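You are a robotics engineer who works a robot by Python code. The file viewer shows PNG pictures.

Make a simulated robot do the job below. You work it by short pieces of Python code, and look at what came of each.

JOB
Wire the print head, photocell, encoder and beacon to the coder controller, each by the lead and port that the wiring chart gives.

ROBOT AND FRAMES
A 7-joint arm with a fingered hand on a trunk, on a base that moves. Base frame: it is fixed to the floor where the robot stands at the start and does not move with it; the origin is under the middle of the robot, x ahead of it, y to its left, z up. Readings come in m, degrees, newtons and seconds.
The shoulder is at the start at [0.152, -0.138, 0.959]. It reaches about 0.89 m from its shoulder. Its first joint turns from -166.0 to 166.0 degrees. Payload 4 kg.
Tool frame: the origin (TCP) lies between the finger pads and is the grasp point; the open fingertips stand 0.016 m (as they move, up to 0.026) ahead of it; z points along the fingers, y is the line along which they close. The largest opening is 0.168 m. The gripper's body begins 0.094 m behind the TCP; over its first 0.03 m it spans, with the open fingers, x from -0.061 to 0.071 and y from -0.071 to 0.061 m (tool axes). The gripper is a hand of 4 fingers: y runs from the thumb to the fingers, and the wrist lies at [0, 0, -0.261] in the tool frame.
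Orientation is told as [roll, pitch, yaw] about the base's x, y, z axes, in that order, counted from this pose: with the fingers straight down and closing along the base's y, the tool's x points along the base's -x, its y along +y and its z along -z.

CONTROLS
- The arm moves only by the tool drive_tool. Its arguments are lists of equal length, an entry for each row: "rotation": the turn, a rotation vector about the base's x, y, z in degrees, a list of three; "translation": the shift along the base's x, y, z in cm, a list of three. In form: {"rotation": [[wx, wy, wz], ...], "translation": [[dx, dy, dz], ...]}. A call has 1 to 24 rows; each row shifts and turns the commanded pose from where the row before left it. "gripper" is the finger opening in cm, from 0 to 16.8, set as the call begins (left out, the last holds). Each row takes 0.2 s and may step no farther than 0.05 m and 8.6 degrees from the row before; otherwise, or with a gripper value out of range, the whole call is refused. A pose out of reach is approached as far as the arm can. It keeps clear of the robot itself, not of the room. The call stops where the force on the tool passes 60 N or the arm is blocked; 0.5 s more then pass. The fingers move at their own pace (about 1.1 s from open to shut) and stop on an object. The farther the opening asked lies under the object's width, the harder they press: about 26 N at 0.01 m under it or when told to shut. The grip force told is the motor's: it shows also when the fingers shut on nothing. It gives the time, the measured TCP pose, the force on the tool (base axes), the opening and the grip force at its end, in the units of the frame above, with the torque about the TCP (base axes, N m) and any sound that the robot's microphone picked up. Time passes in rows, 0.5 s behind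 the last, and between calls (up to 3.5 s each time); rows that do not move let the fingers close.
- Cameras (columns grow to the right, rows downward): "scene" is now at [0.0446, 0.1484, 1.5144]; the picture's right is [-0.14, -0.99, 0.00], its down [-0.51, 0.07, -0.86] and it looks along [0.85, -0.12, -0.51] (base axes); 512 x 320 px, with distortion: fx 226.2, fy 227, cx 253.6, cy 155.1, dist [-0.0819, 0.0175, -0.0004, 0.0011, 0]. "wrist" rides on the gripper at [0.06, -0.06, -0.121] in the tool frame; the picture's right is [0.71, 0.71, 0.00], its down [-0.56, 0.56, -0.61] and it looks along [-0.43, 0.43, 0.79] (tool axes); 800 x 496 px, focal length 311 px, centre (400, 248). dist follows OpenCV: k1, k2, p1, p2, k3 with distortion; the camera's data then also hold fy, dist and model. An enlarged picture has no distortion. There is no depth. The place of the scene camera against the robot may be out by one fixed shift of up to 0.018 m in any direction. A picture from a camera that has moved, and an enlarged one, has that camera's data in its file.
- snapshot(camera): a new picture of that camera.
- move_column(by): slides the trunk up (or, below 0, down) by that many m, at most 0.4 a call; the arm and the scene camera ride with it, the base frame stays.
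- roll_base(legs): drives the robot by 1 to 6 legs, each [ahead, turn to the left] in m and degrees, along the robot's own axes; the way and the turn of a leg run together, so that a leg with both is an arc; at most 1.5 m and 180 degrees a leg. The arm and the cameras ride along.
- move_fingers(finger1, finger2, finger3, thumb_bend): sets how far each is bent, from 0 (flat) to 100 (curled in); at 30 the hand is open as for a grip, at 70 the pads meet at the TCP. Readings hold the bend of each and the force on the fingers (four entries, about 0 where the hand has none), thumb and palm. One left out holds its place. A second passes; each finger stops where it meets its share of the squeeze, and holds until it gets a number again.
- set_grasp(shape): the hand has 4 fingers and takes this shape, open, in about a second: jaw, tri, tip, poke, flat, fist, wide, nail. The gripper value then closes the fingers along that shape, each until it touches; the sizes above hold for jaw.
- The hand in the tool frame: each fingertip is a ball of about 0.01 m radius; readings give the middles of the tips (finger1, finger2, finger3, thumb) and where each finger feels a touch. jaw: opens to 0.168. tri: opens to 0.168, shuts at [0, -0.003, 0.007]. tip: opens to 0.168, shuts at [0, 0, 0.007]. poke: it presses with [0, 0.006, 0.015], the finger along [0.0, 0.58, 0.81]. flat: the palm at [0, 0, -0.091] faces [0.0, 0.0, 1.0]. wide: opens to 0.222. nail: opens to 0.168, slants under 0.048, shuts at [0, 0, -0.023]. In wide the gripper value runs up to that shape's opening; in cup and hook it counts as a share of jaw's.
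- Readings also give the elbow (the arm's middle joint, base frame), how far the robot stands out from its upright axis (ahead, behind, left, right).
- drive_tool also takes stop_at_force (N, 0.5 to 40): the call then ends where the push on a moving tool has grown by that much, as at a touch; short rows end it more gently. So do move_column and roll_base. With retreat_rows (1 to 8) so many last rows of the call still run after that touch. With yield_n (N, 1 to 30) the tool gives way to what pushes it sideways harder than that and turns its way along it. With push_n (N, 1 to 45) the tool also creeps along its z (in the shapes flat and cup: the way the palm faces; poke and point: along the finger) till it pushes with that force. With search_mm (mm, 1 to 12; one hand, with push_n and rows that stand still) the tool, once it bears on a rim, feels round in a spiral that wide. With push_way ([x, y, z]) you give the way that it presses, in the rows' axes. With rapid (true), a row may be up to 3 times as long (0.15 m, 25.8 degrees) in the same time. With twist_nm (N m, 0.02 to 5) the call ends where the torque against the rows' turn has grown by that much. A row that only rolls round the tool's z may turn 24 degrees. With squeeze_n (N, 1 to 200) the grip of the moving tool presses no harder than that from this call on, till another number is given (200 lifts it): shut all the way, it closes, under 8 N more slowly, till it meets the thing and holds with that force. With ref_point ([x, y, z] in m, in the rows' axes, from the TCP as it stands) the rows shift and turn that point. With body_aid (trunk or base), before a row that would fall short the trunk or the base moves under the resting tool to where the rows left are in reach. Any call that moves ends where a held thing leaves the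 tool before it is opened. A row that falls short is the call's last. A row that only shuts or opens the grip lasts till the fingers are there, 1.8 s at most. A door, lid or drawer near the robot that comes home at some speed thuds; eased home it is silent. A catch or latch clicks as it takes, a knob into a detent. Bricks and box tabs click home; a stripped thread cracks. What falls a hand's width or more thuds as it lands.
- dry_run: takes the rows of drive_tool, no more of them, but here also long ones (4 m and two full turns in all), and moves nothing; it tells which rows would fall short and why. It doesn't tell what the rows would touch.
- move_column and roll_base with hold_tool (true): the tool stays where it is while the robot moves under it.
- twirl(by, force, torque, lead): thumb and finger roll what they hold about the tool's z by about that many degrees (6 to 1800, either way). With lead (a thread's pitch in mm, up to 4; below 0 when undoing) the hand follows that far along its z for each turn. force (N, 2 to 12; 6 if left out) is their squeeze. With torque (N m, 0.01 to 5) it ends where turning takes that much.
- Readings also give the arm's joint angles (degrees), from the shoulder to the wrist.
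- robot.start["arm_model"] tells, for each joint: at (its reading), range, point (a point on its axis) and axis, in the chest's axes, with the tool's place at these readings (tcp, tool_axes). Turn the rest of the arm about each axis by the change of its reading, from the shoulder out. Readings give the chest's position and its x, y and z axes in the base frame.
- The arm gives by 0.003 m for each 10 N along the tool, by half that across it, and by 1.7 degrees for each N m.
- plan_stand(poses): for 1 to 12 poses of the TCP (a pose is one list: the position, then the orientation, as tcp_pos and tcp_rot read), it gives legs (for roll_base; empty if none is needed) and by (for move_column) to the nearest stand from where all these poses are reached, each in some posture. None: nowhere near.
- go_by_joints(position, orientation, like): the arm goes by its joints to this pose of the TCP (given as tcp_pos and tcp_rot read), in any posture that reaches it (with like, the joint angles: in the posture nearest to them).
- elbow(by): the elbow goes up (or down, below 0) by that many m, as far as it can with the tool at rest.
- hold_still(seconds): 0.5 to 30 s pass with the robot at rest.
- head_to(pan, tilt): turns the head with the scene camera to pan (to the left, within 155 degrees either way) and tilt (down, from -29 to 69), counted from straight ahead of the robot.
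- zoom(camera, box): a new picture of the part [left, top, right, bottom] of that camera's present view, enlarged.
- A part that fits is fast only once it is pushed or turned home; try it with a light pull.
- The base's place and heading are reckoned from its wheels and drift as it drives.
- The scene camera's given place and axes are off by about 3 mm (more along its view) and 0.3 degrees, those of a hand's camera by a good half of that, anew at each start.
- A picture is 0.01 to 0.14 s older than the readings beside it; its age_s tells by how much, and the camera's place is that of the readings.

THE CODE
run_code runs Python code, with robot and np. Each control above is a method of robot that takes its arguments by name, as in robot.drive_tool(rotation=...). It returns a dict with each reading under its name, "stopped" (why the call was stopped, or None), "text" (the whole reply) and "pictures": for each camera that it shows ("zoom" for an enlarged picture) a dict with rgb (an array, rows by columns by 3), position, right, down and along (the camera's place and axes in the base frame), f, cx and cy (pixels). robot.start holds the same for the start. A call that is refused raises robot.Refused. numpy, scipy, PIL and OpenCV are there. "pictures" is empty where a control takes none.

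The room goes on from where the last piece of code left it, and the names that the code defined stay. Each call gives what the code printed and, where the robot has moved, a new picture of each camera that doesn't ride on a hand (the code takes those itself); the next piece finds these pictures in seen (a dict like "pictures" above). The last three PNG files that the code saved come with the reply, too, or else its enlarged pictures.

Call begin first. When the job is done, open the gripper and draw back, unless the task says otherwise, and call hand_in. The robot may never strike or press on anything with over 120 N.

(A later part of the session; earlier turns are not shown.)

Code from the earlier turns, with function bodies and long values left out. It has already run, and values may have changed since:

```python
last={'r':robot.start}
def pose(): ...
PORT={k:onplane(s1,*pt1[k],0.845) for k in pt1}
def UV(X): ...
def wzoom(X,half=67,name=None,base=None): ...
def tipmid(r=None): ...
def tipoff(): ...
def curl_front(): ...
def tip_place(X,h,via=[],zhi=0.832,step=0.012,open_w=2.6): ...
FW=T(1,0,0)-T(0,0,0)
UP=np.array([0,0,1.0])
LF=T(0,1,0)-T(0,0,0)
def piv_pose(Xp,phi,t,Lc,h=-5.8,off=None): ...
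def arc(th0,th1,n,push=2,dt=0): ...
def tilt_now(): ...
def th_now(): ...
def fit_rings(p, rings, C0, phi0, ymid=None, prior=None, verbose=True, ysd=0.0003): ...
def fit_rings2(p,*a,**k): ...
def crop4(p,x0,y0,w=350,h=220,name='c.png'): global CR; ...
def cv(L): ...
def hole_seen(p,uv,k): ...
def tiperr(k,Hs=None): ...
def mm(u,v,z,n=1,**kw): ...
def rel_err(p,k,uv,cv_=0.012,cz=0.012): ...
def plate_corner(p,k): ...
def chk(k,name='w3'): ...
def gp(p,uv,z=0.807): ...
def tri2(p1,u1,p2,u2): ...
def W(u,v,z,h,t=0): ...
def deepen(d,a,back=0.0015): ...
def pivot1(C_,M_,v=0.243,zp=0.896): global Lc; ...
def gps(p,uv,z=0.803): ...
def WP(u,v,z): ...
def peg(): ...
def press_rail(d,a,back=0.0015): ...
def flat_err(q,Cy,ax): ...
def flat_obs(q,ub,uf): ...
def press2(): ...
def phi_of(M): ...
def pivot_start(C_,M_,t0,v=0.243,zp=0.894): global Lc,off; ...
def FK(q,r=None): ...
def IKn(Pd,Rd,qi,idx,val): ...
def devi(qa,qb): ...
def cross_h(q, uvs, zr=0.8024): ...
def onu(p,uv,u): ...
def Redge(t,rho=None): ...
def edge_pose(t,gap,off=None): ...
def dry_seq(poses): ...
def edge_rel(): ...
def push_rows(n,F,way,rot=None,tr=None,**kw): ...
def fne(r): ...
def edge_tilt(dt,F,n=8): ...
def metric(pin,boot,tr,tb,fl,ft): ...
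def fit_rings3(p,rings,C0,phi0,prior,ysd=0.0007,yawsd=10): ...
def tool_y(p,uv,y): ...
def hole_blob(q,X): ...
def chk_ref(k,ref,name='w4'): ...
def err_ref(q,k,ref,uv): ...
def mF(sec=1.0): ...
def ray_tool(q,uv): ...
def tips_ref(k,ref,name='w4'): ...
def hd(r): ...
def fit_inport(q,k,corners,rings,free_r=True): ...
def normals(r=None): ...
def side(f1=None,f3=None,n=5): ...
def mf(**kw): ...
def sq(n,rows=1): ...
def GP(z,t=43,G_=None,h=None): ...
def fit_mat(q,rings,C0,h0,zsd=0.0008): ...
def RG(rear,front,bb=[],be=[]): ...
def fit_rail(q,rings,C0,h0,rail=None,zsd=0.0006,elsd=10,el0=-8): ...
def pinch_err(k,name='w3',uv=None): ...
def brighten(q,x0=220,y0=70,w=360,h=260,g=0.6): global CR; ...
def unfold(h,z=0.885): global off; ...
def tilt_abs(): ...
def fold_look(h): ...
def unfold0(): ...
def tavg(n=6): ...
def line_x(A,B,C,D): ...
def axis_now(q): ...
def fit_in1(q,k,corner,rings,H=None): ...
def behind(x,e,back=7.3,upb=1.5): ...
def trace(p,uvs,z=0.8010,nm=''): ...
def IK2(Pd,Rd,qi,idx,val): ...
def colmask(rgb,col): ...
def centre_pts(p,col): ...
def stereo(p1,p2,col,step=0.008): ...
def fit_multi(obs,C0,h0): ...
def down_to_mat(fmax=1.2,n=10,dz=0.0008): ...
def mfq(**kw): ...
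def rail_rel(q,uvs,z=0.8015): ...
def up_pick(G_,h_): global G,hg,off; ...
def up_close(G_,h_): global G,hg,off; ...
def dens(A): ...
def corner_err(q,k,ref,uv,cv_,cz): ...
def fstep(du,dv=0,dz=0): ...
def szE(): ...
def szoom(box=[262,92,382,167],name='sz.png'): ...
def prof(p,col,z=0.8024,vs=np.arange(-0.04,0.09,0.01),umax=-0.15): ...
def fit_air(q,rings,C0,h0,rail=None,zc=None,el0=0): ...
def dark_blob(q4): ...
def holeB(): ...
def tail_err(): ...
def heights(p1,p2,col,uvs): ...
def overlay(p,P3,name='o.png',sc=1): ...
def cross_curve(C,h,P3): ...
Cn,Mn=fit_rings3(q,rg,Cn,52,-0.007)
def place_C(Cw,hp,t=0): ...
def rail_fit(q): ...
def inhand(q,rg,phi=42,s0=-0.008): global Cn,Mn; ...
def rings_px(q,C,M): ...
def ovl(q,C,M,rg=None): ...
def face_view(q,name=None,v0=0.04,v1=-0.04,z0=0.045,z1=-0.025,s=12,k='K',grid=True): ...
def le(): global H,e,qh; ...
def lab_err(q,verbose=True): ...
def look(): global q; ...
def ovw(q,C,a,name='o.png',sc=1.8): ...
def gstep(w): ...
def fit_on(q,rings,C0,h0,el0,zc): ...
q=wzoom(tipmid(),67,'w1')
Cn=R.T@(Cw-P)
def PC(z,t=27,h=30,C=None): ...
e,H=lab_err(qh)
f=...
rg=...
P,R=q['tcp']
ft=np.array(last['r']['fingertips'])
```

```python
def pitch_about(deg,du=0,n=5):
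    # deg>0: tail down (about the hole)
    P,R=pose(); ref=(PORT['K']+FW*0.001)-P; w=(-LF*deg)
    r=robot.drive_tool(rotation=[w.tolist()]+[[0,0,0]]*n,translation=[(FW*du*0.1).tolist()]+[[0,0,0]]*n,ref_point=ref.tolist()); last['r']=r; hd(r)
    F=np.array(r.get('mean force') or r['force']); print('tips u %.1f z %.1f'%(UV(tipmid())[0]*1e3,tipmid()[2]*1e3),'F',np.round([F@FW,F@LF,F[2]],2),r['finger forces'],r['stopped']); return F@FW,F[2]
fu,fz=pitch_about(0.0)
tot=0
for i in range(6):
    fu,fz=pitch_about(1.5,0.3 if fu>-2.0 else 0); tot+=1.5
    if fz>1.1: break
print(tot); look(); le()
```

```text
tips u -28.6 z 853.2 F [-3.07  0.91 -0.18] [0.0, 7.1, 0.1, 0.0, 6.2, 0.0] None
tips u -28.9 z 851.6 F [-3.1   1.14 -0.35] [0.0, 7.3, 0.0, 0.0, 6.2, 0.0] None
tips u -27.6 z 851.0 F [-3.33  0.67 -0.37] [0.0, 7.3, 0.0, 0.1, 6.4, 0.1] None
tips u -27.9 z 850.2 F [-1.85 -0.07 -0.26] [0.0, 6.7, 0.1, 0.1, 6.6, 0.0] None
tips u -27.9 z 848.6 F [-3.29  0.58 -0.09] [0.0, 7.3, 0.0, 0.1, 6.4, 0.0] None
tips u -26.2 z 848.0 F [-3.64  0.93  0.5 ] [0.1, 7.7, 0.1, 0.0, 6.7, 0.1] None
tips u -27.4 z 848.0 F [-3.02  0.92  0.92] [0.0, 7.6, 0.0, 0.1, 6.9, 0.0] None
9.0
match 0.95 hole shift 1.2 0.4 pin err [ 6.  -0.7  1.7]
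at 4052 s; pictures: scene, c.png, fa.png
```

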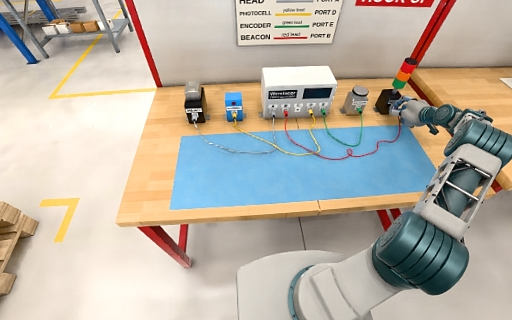

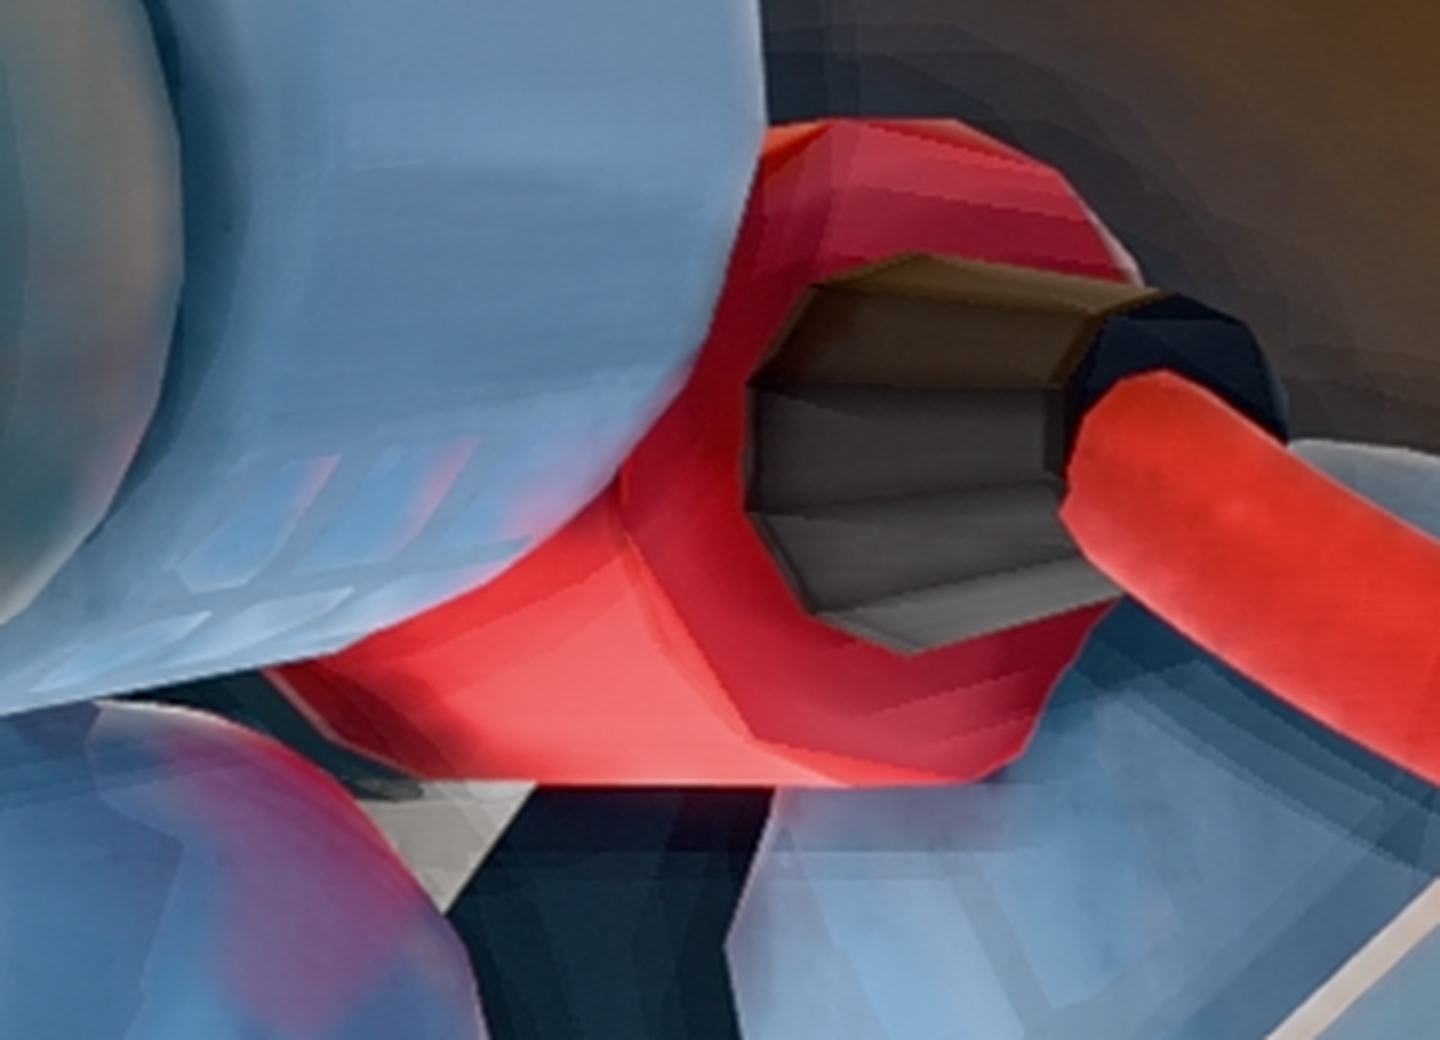

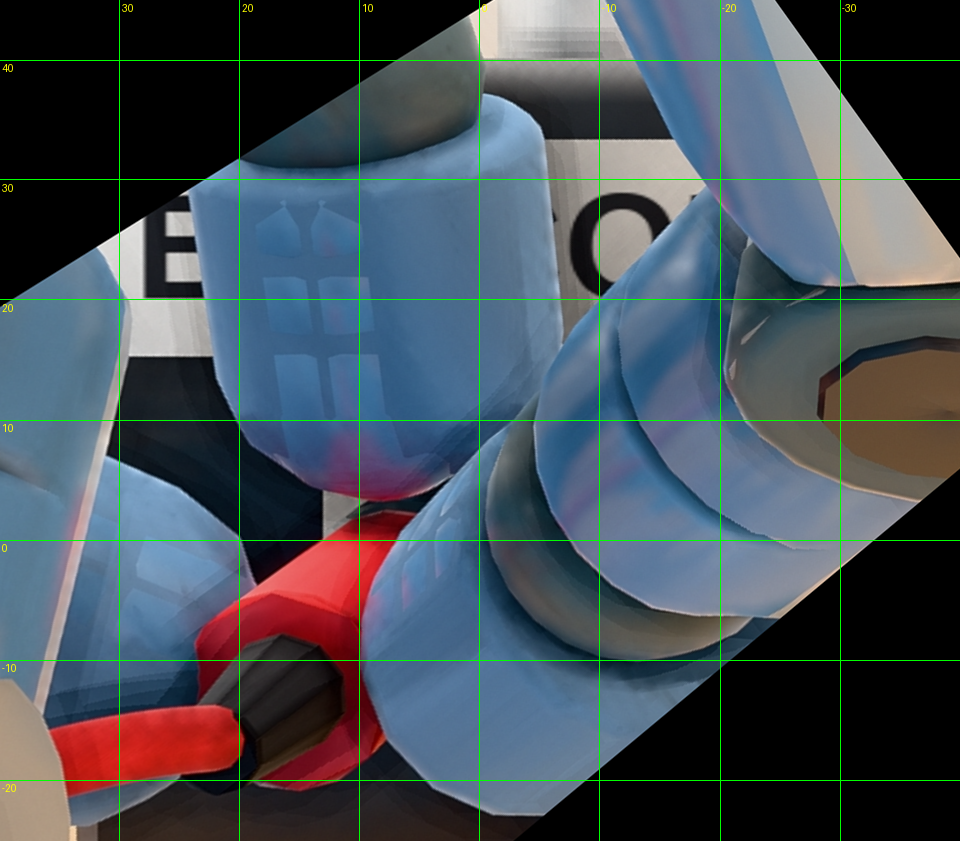

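```python
rg=RG(cv([(762,158),(838,118),(955,120),(1055,168),(1135,268),(1020,755),(975,783),(850,785),(748,742),(665,645),(618,535)]),cv([(268,672),(330,742),(420,776),(480,780)]),cv([(915,252),(812,283),(747,383),(744,510),(808,614),(905,655)]),cv([(1178,292),(1100,315),(1050,385),(1047,475),(1245,322),(1285,400)]))
inhand(q,rg,45,-0.005); x=fit_in1(q,'K',None,rg,H=H)
for i in range(4):
    fu,fz=pitch_about(-1.6,0.3 if fu>-2.8 else 0,3)
look(); le()
```

```text
rms 0.7 [0.1 0.5 0.  0.1] C [-0.002   0.0005  0.0129] pitch 45.5 yaw 0.1 pinch s -4.9 off 1.9 pin [-0.021   0.0006  0.0321]
pinch centre rel plug s,lat,up [-5.6 -0.5  2.6]
depth 2.3 yaw 0.6 pitch 7.9 rms 1.4 tips s -3.7 lat 0.3 up 1.4
tips u -28.7 z 848.6 F [-2.75  0.53  0.03] [0.0, 7.4, 0.0, 0.1, 6.7, 0.1] None
tips u -27.5 z 848.7 F [-4.2   0.07 -0.45] [0.1, 7.3, 0.1, 0.1, 6.7, 0.0] None
tips u -28.7 z 849.3 F [-2.72 -0.05 -0.04] [0.0, 6.6, 0.0, 0.1, 6.9, 0.0] None
tips u -27.8 z 849.9 F [-3.96  0.84 -0.45] [0.0, 7.3, 0.0, 0.0, 6.5, 0.1] None
match 0.90 hole shift -0.1 0.4 pin err [ 6.4 -0.3  0.3]
at 4056 s; pictures: scene, c.png, fa.png
```

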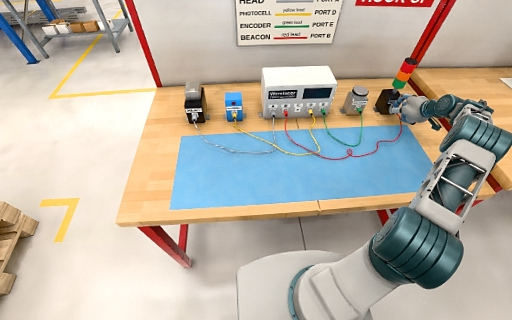

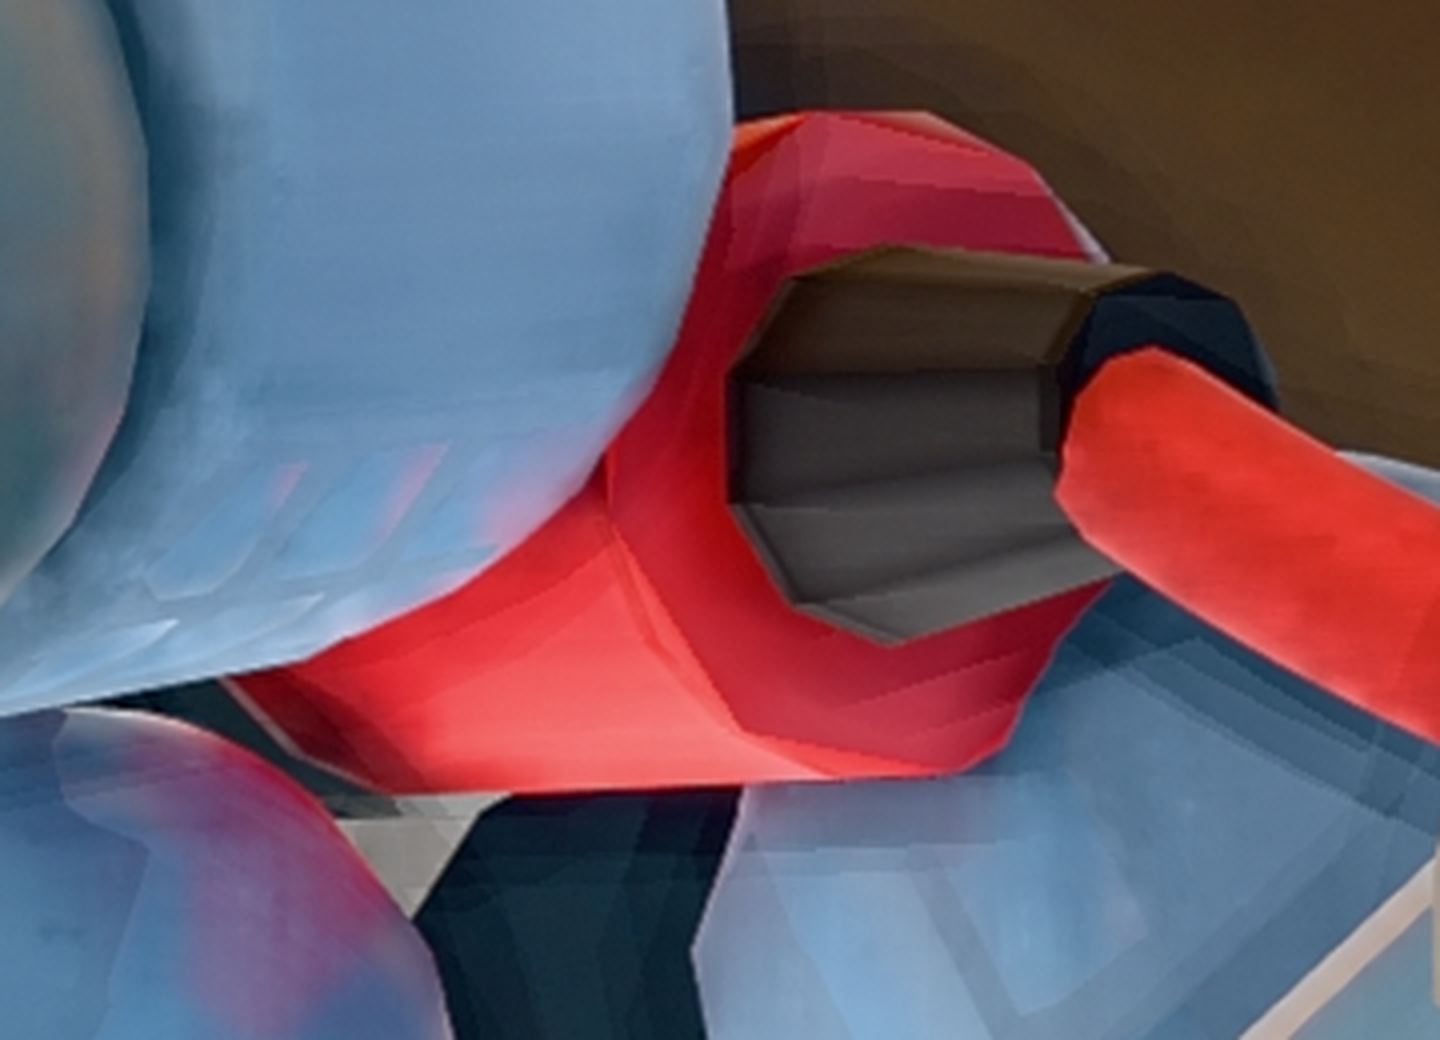

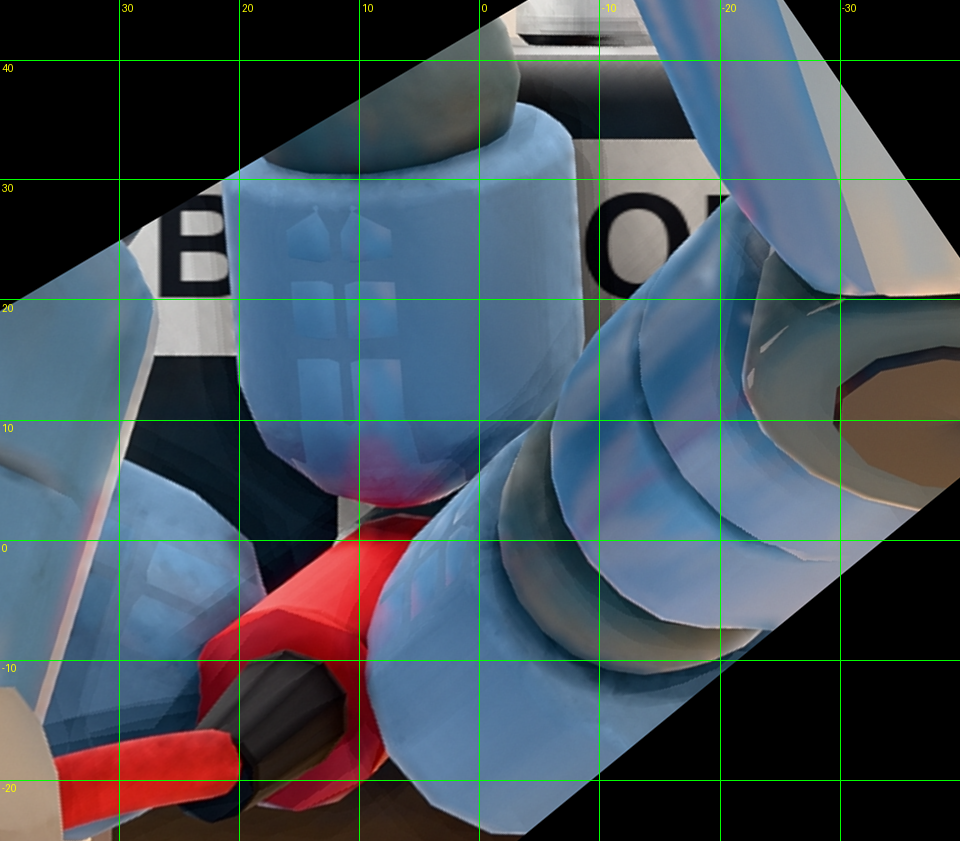

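```python
rg=RG(cv([(732,150),(815,112),(925,112),(1025,160),(1105,257),(1003,750),(960,773),(840,776),(738,732),(650,635),(603,520)]),cv([(220,680),(295,755),(385,792),(450,793)]),cv([(890,243),(790,277),(725,375),(727,502),(793,605),(893,645)]),cv([(1168,272),(1088,293),(1040,362),(1040,452),(1235,300),(1275,378)]))
inhand(q,rg,45,-0.005); x=fit_in1(q,'K',None,rg,H=H)
P,R=q['tcp']; print('pin rel hole',((UV(P+R@(Cn+Mn[:,0]*0.027))-UV(H))*1e3).round(1))
ft=np.array(last['r']['fingertips']); print('f3 tip u',UV(P+R@ft[2])[0])
```

```text
rms 0.5 [ 0.1  0.5 -0.   0.1] C [-0.002   0.0005  0.0129] pitch 43.4 yaw -0.2 pinch s -4.8 off 2.2 pin [-0.0216  0.0004  0.0314]
pinch centre rel plug s,lat,up [-5.5 -0.5  2.9]
depth 2.4 yaw -0.0 pitch 3.7 rms 1.1 tips s -3.6 lat 0.4 up 1.6
pin rel hole [ 3.7  0.7 -0.4]
f3 tip u -0.01463248265846476
at 4056 s; pictures: none, as the robot has not moved
```

```python
for i in range(3):
    fu,fz=pitch_about(1.2,0,3)
for i in range(5):
    if fu>-0.9: break
    fu,fz=pitch_about(0,-0.4,5)
for i in range(2):
    if fz>0.6: break
    fu,fz=pitch_about(1.0,0,6)
look(); le()
```

```text
tips u -27.9 z 850.0 F [-3.42  0.35  0.03] [0.0, 7.0, 0.1, 0.0, 6.6, 0.0] None
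tips u -26.9 z 849.2 F [-3.76  0.76  0.55] [0.0, 7.3, 0.0, 0.0, 6.7, 0.0] None
tips u -27.5 z 848.9 F [-3.9   0.14  0.31] [0.0, 7.2, 0.0, 0.0, 6.8, 0.0] None
tips u -27.5 z 849.0 F [-4.48  0.27 -0.13] [0.0, 7.2, 0.1, 0.0, 7.0, 0.0] None
tips u -27.5 z 849.0 F [-4.63  0.39 -0.22] [0.1, 7.3, 0.0, 0.0, 6.9, 0.0] None
tips u -27.6 z 849.1 F [-3.8   0.82 -0.2 ] [0.0, 7.4, 0.0, 0.0, 6.6, 0.0] None
tips u -28.0 z 849.2 F [-1.44 -0.62  0.27] [0.0, 6.3, 0.0, 0.0, 7.0, 0.0] None
tips u -28.0 z 849.3 F [-1.09  0.91  0.07] [0.0, 7.0, 0.0, 0.0, 6.3, 0.0] None
tips u -28.7 z 848.9 F [1.38 0.14 0.23] [0.0, 6.7, 0.0, 0.1, 6.1, 0.1] None
tips u -28.2 z 847.8 F [0.92 0.57 1.18] [0.0, 6.9, 0.0, 0.1, 6.5, 0.0] None
match 0.95 hole shift -0.2 -1.9 pin err [ 5.6 -0.2  1.8]
at 4068 s; pictures: scene, c.png, fa.png
```

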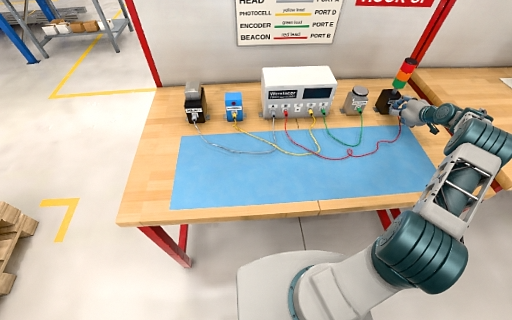

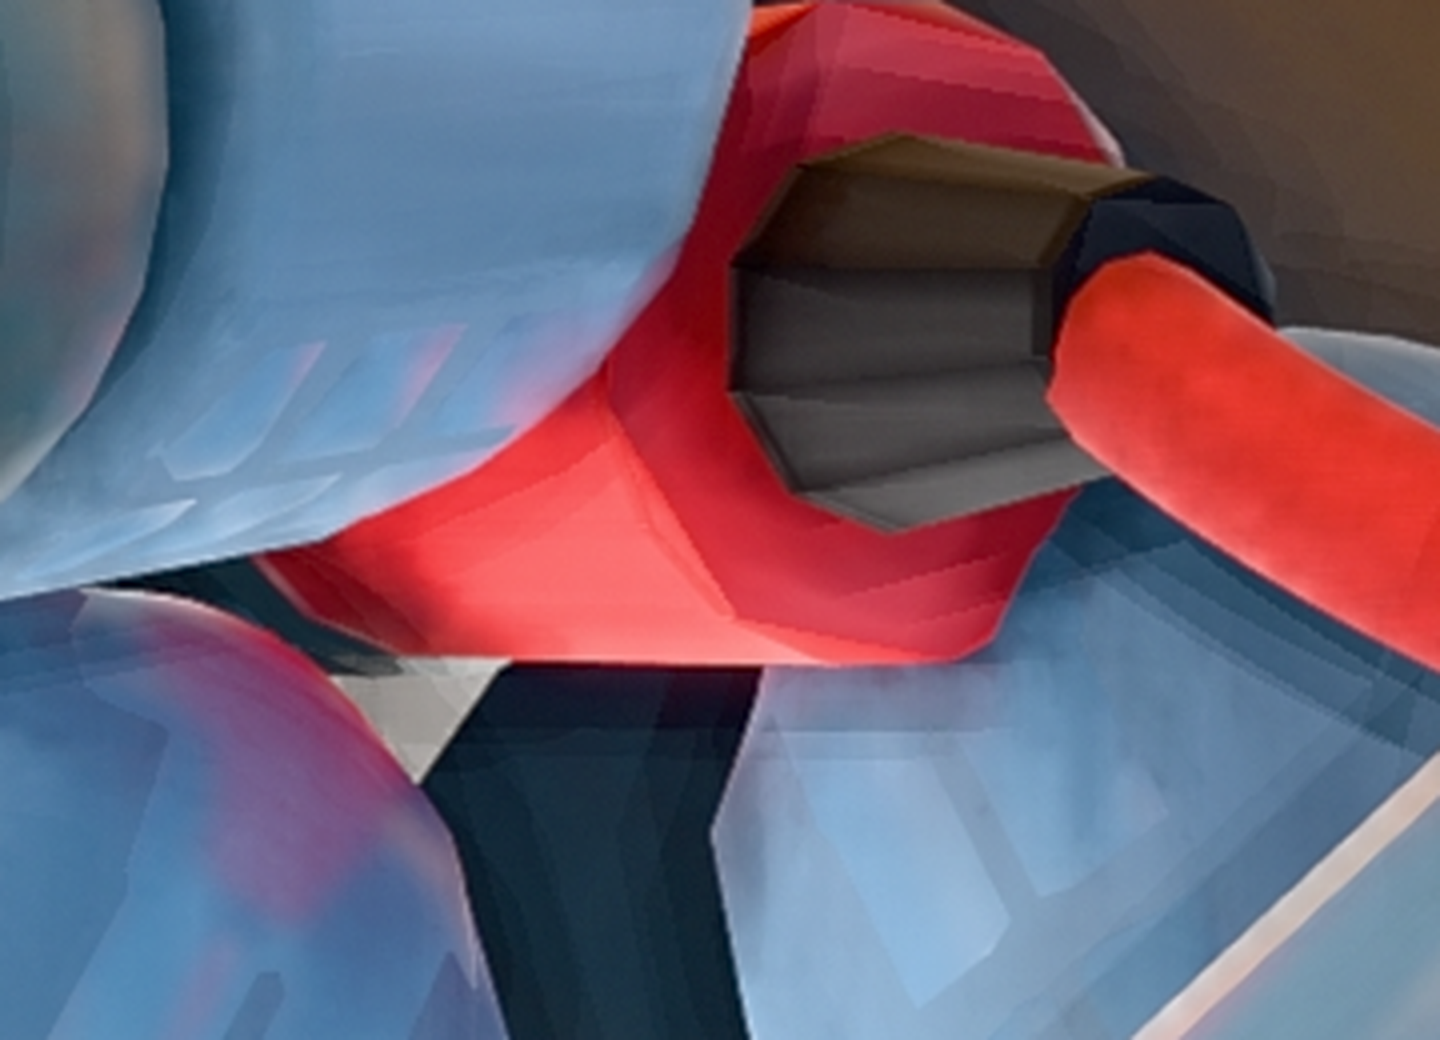

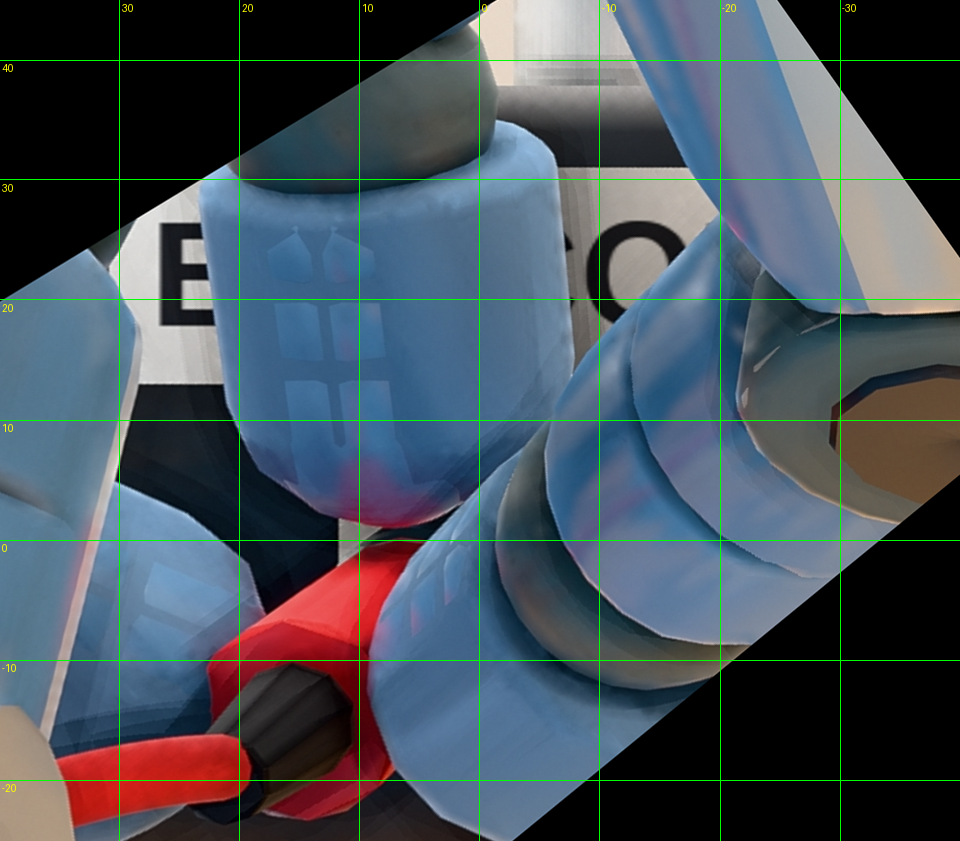

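```python
fu,fz=pitch_about(-1.5,0.6,3)
for i in range(3):
    fu,fz=pitch_about(-1.5,0.4 if fu>-2.0 else 0,3)
if fu<-2.2: fstep(-0.9)
sq(200); mfq(finger2=66,thumb_bend=66.4); mfq(finger2=64,thumb_bend=64.3)
look(); le(); szoom([380,95,410,114]);
```

```text
tips u -28.5 z 848.8 F [ 0.8  -0.01  0.57] [0.0, 6.7, 0.0, 0.1, 6.3, 0.0] None
tips u -28.3 z 848.6 F [-0.57  0.39  0.15] [0.0, 6.9, 0.1, 0.0, 6.3, 0.0] None
tips u -27.4 z 850.4 F [-2.4   0.38 -0.07] [0.0, 6.7, 0.1, 0.0, 6.5, 0.0] None
tips u -27.4 z 851.7 F [-2.62  0.47 -0.47] [0.0, 7.0, 0.1, 0.0, 6.4, 0.0] None
u -27.8 F [ 0.5 -0.1  0. ] [0.0, 6.4, 0.0, 0.0, 6.3, 0.0] [0.0145, -0.0139] None
 b 66.0 66.0 tips [0.0186, 0.0058] [-0.0177, 0.0067] ff 0.0 0.1 touch [] F [0.1, 0.0, 0.1] z 0.856
 b 64.0 64.0 tips [0.0224, 0.0062] [-0.0222, 0.0069] ff 0.1 0.1 touch [] F [-0.4, -0.1, 0.1] z 0.856
match 0.91 hole shift 0.6 -0.1 pin err [ 3.4 -0.6  1.5]
at 4075 s; pictures: scene, c.png, fa.png, sz.png
```

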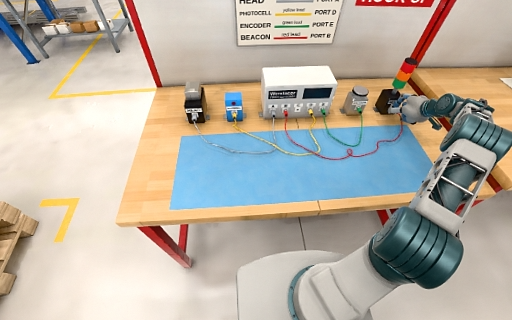

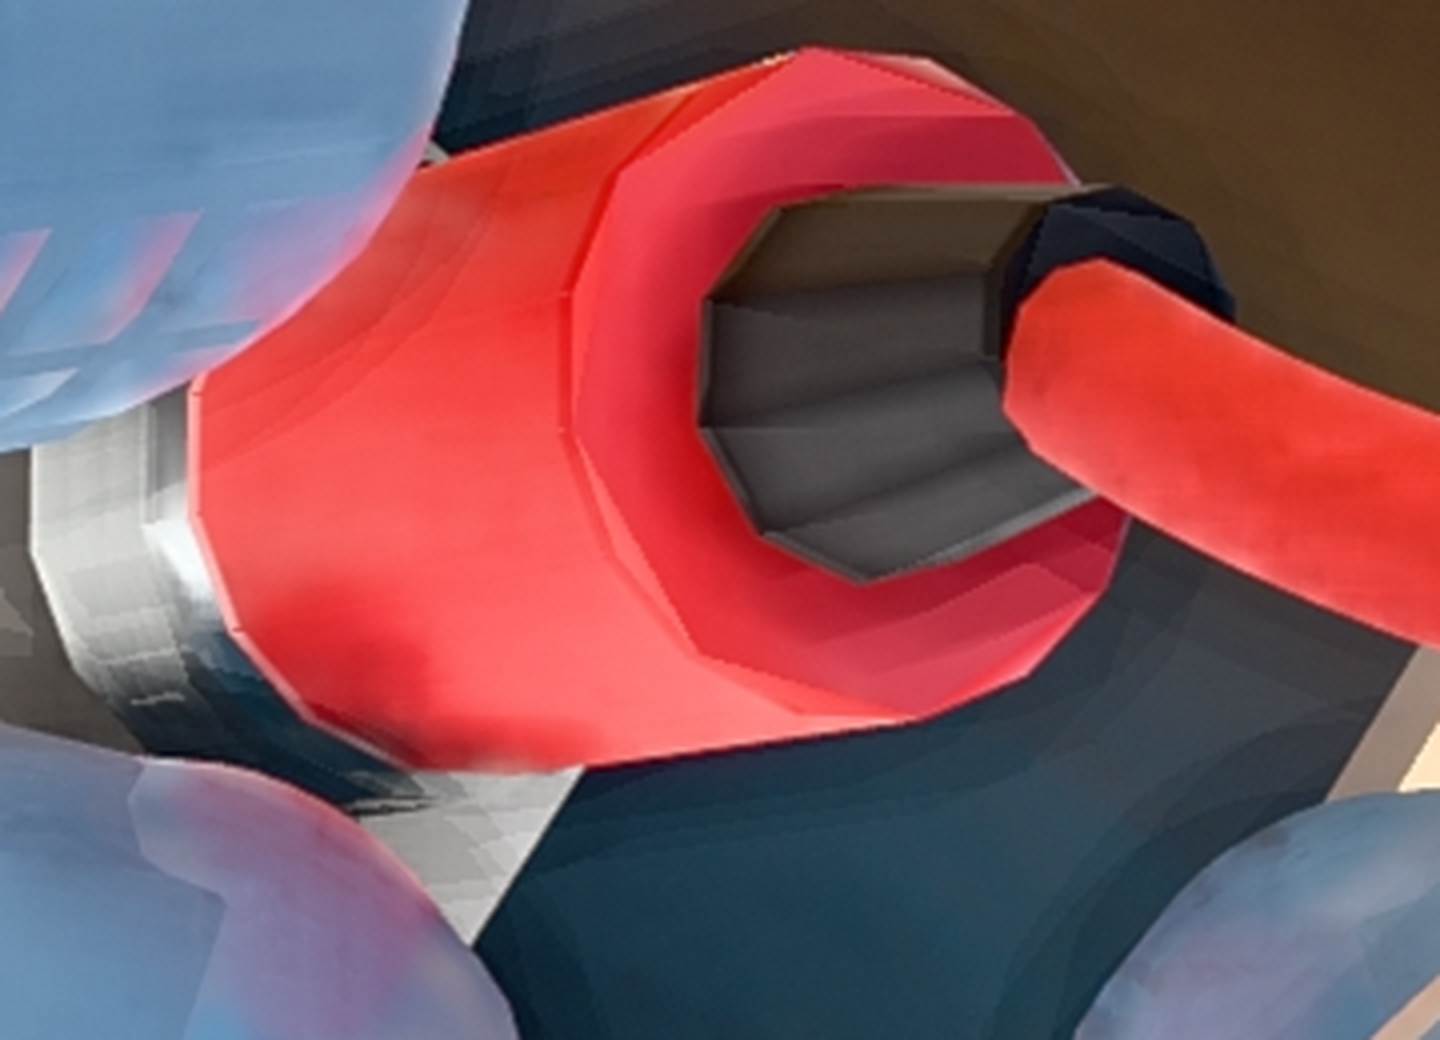

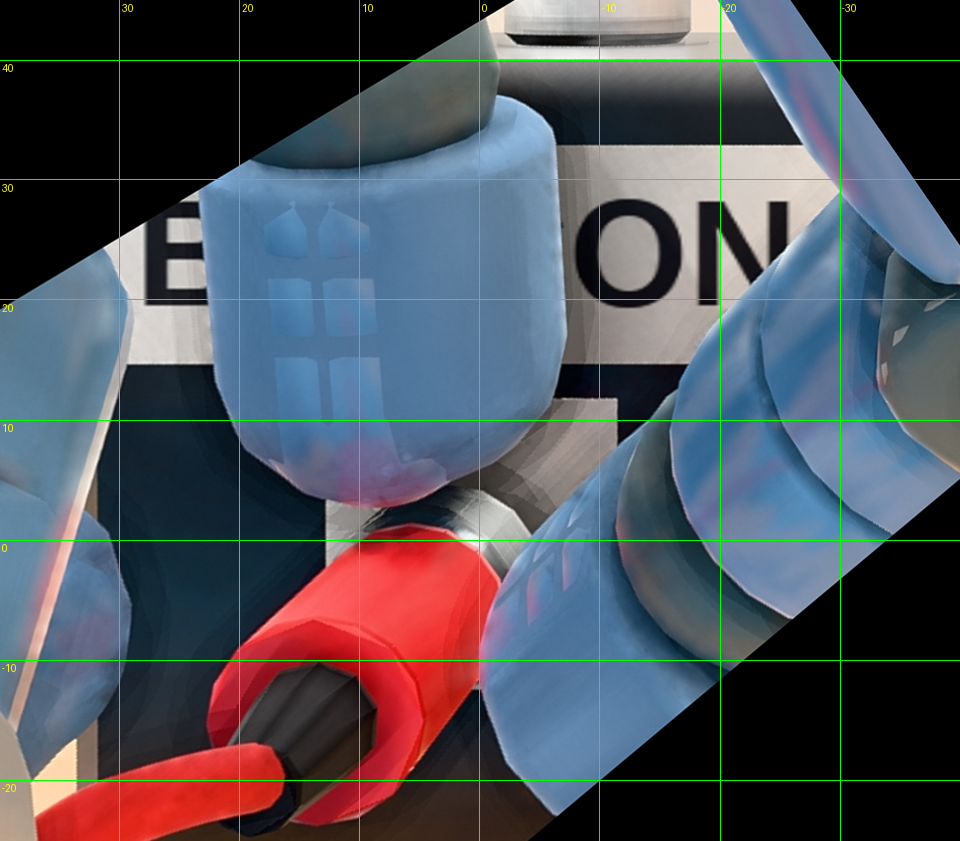

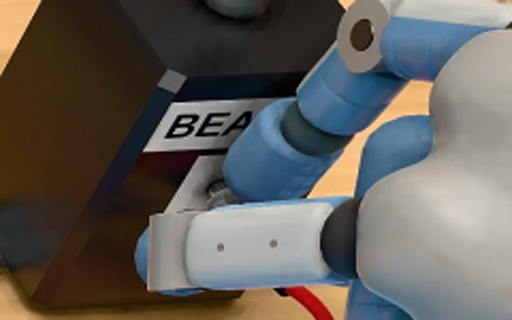

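```python
rg=RG(cv([(810,47),(930,58),(1025,115),(1078,182),(1128,520),(1108,585),(1030,677),(920,720),(795,715),(690,650),(608,550),(560,430),(560,292),(610,172),(690,97)]),cv([(192,385),(192,515),(232,630),(305,718),(410,771)]),cv([(850,187),(775,208),(705,300),(698,428),(762,535),(865,583)]),cv([(1120,186),(1040,205),(985,270),(983,357),(1192,222),(1232,305)]))+[(0.017,0.0068,cv([(31,455),(30,548),(72,665),(140,745)]))]
x=fit_in1(q,'K',None,rg,H=H); behind(x,None)
fstep(-8); mfq(finger3=62)
look(); le()
```

```text
depth 2.8 yaw 3.4 pitch 3.9 rms 2.4 tips s -7.7 lat 1.8 up 4.5
target [-41.5  -2.4  -1.3]
u -37.1 F [-0.   0.2 -0. ] [0.0, 0.0, 0.0, 0.0, 0.0, 0.1] [0.0224, -0.0222] None
 b 64.0 64.0 tips [0.0224, 0.0062] [-0.0222, 0.0069] ff 0.0 0.0 touch [] F [-0.4, 0.4, 0.1] z 0.8564
match 0.95 hole shift -0.6 0.8 pin err [-2.  -0.3  1.8]
at 4077 s; pictures: scene, c.png, fa.png
```

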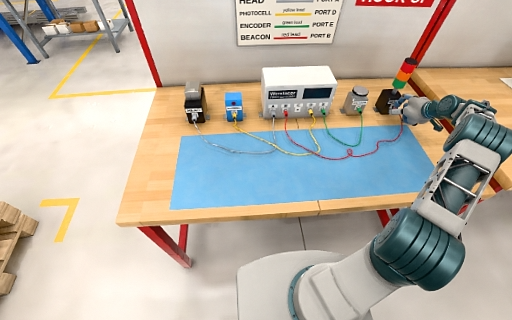

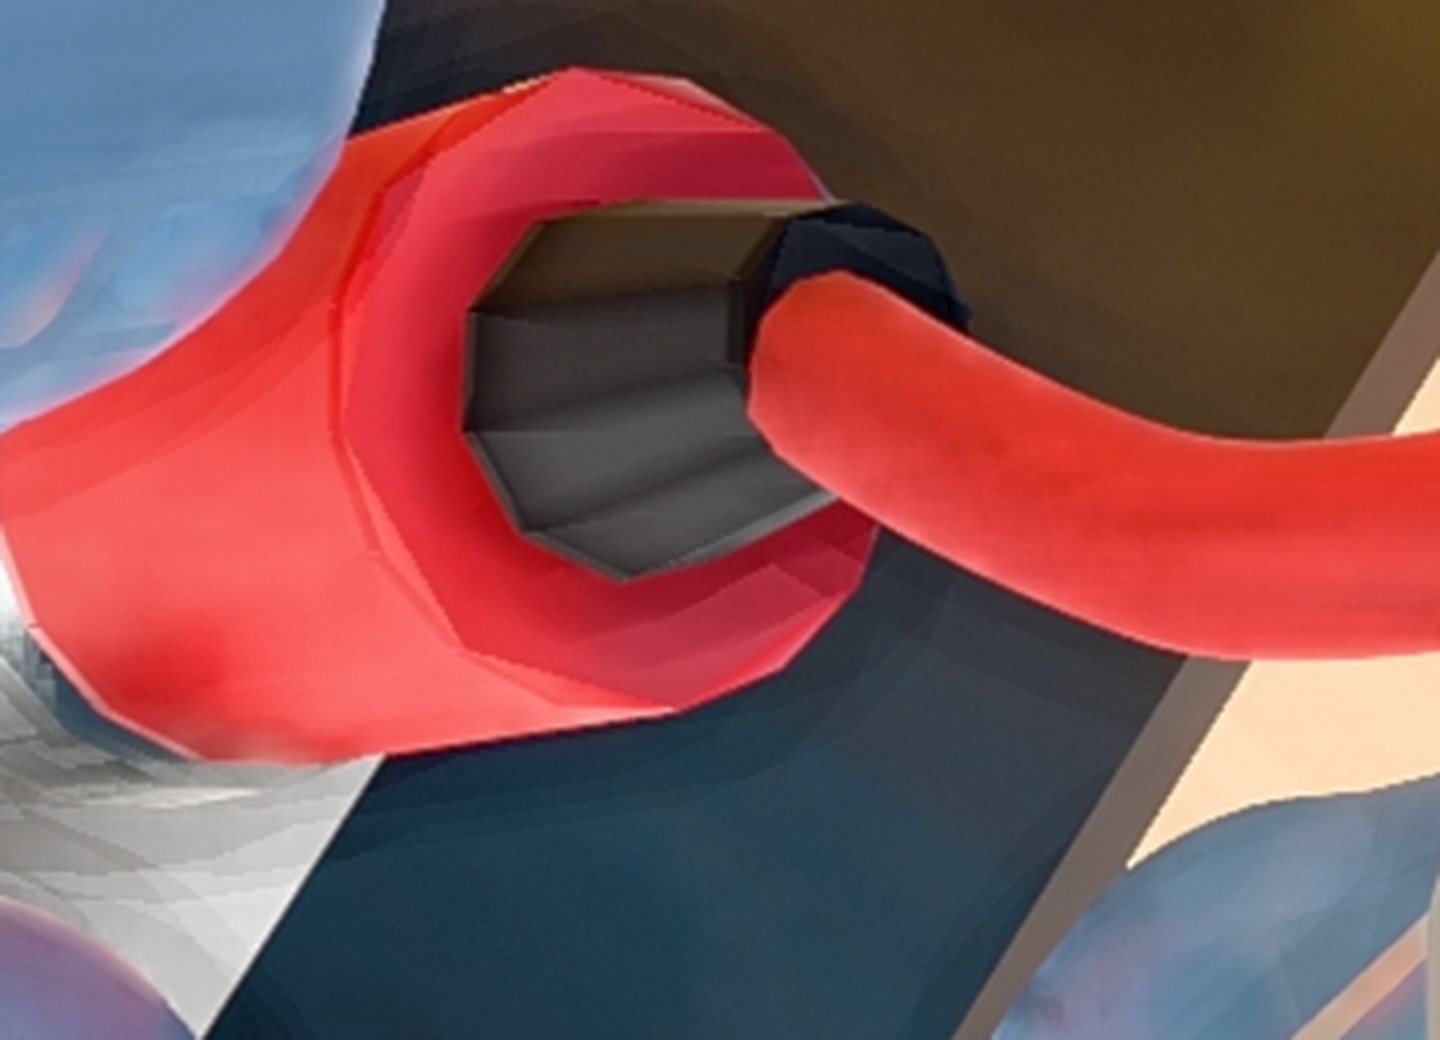

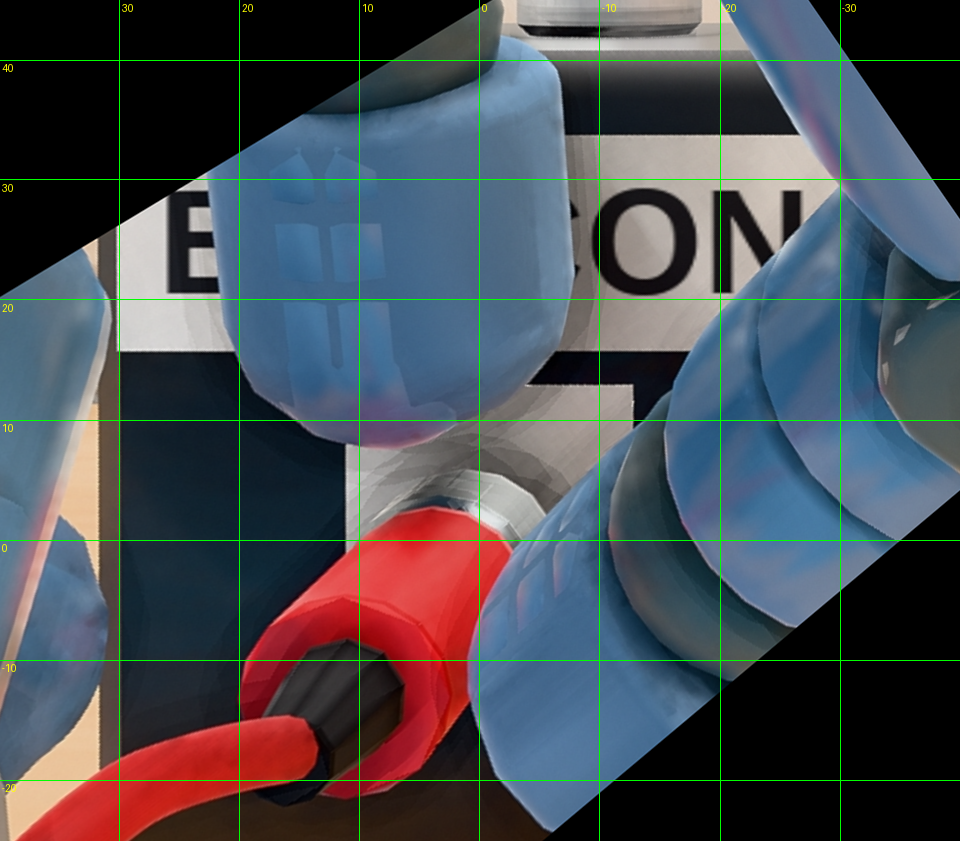

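```python
rg=RG(cv([(575,67),(685,78),(778,135),(830,200),(878,530),(860,582),(785,665),(680,712),(560,706),(455,645),(378,552),(335,435),(335,305),(382,190),(458,115)]),cv([(2,540),(32,625),(105,712),(200,761)]),cv([(612,202),(540,222),(470,312),(463,430),(523,535),(622,583)]),cv([(858,202),(782,220),(730,283),(728,365),(930,237),(968,315)]))
x=fit_in1(q,'K',None,rg,H=H); tg=behind(x,None,7.3,1.0)
P,R=q['tcp']; cur=((P+R@tipoff())-H)@np.c_[FW,LF,UP]*1e3; print('cur',cur.round(1)); d=tg-cur; print(d.round(1))
Cn=R.T@(H-FW*0.024-P); inhand(q,rg,44,-0.014)
```

```text
depth 2.4 yaw 4.0 pitch 2.8 rms 1.4 tips s -12.7 lat 2.8 up 4.4
target [-41.9  -2.9  -1. ]
cur [-37.6   0.2   2.6]
[-4.3 -3.1 -3.6]
rms 0.6 [-0.6  1.3  0.4 -0.2] C [-0.0071 -0.0012  0.0203] pitch 43.9 yaw 3.7 pinch s -14.5 off 5.0 pin [-0.0265  0.0005  0.039 ]
pinch centre rel plug s,lat,up [-14.2   2.1   4.7]
at 4077 s; pictures: none, as the robot has not moved
```

```python
mm(-3.8,-2.7,-3.7,4); fstep(0)
look(); le(); print(last['r']['fingertips'])
```

```text
F uvz [ 0.3 -0.5  0.8] gf 0.2 ff [0.0, 0.1, 0.0, 0.1, 0.0, 0.1] None []
u -40.3 F [-0.1  0.2  0.1] [0.1, 0.1, 0.0, 0.0, 0.0, 0.0] [0.0224, -0.0222] None
match 0.88 hole shift -0.2 0.6 pin err [-4.2 -3.  -2.1]
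[[-0.0229, -0.0002, -0.0533], [-0.0003, 0.0224, 0.0062], [-0.0258, 0.0008, 0.0069], [0.0002, -0.0222, 0.0069]]
at 4079 s; pictures: scene, c.png, fa.png
```

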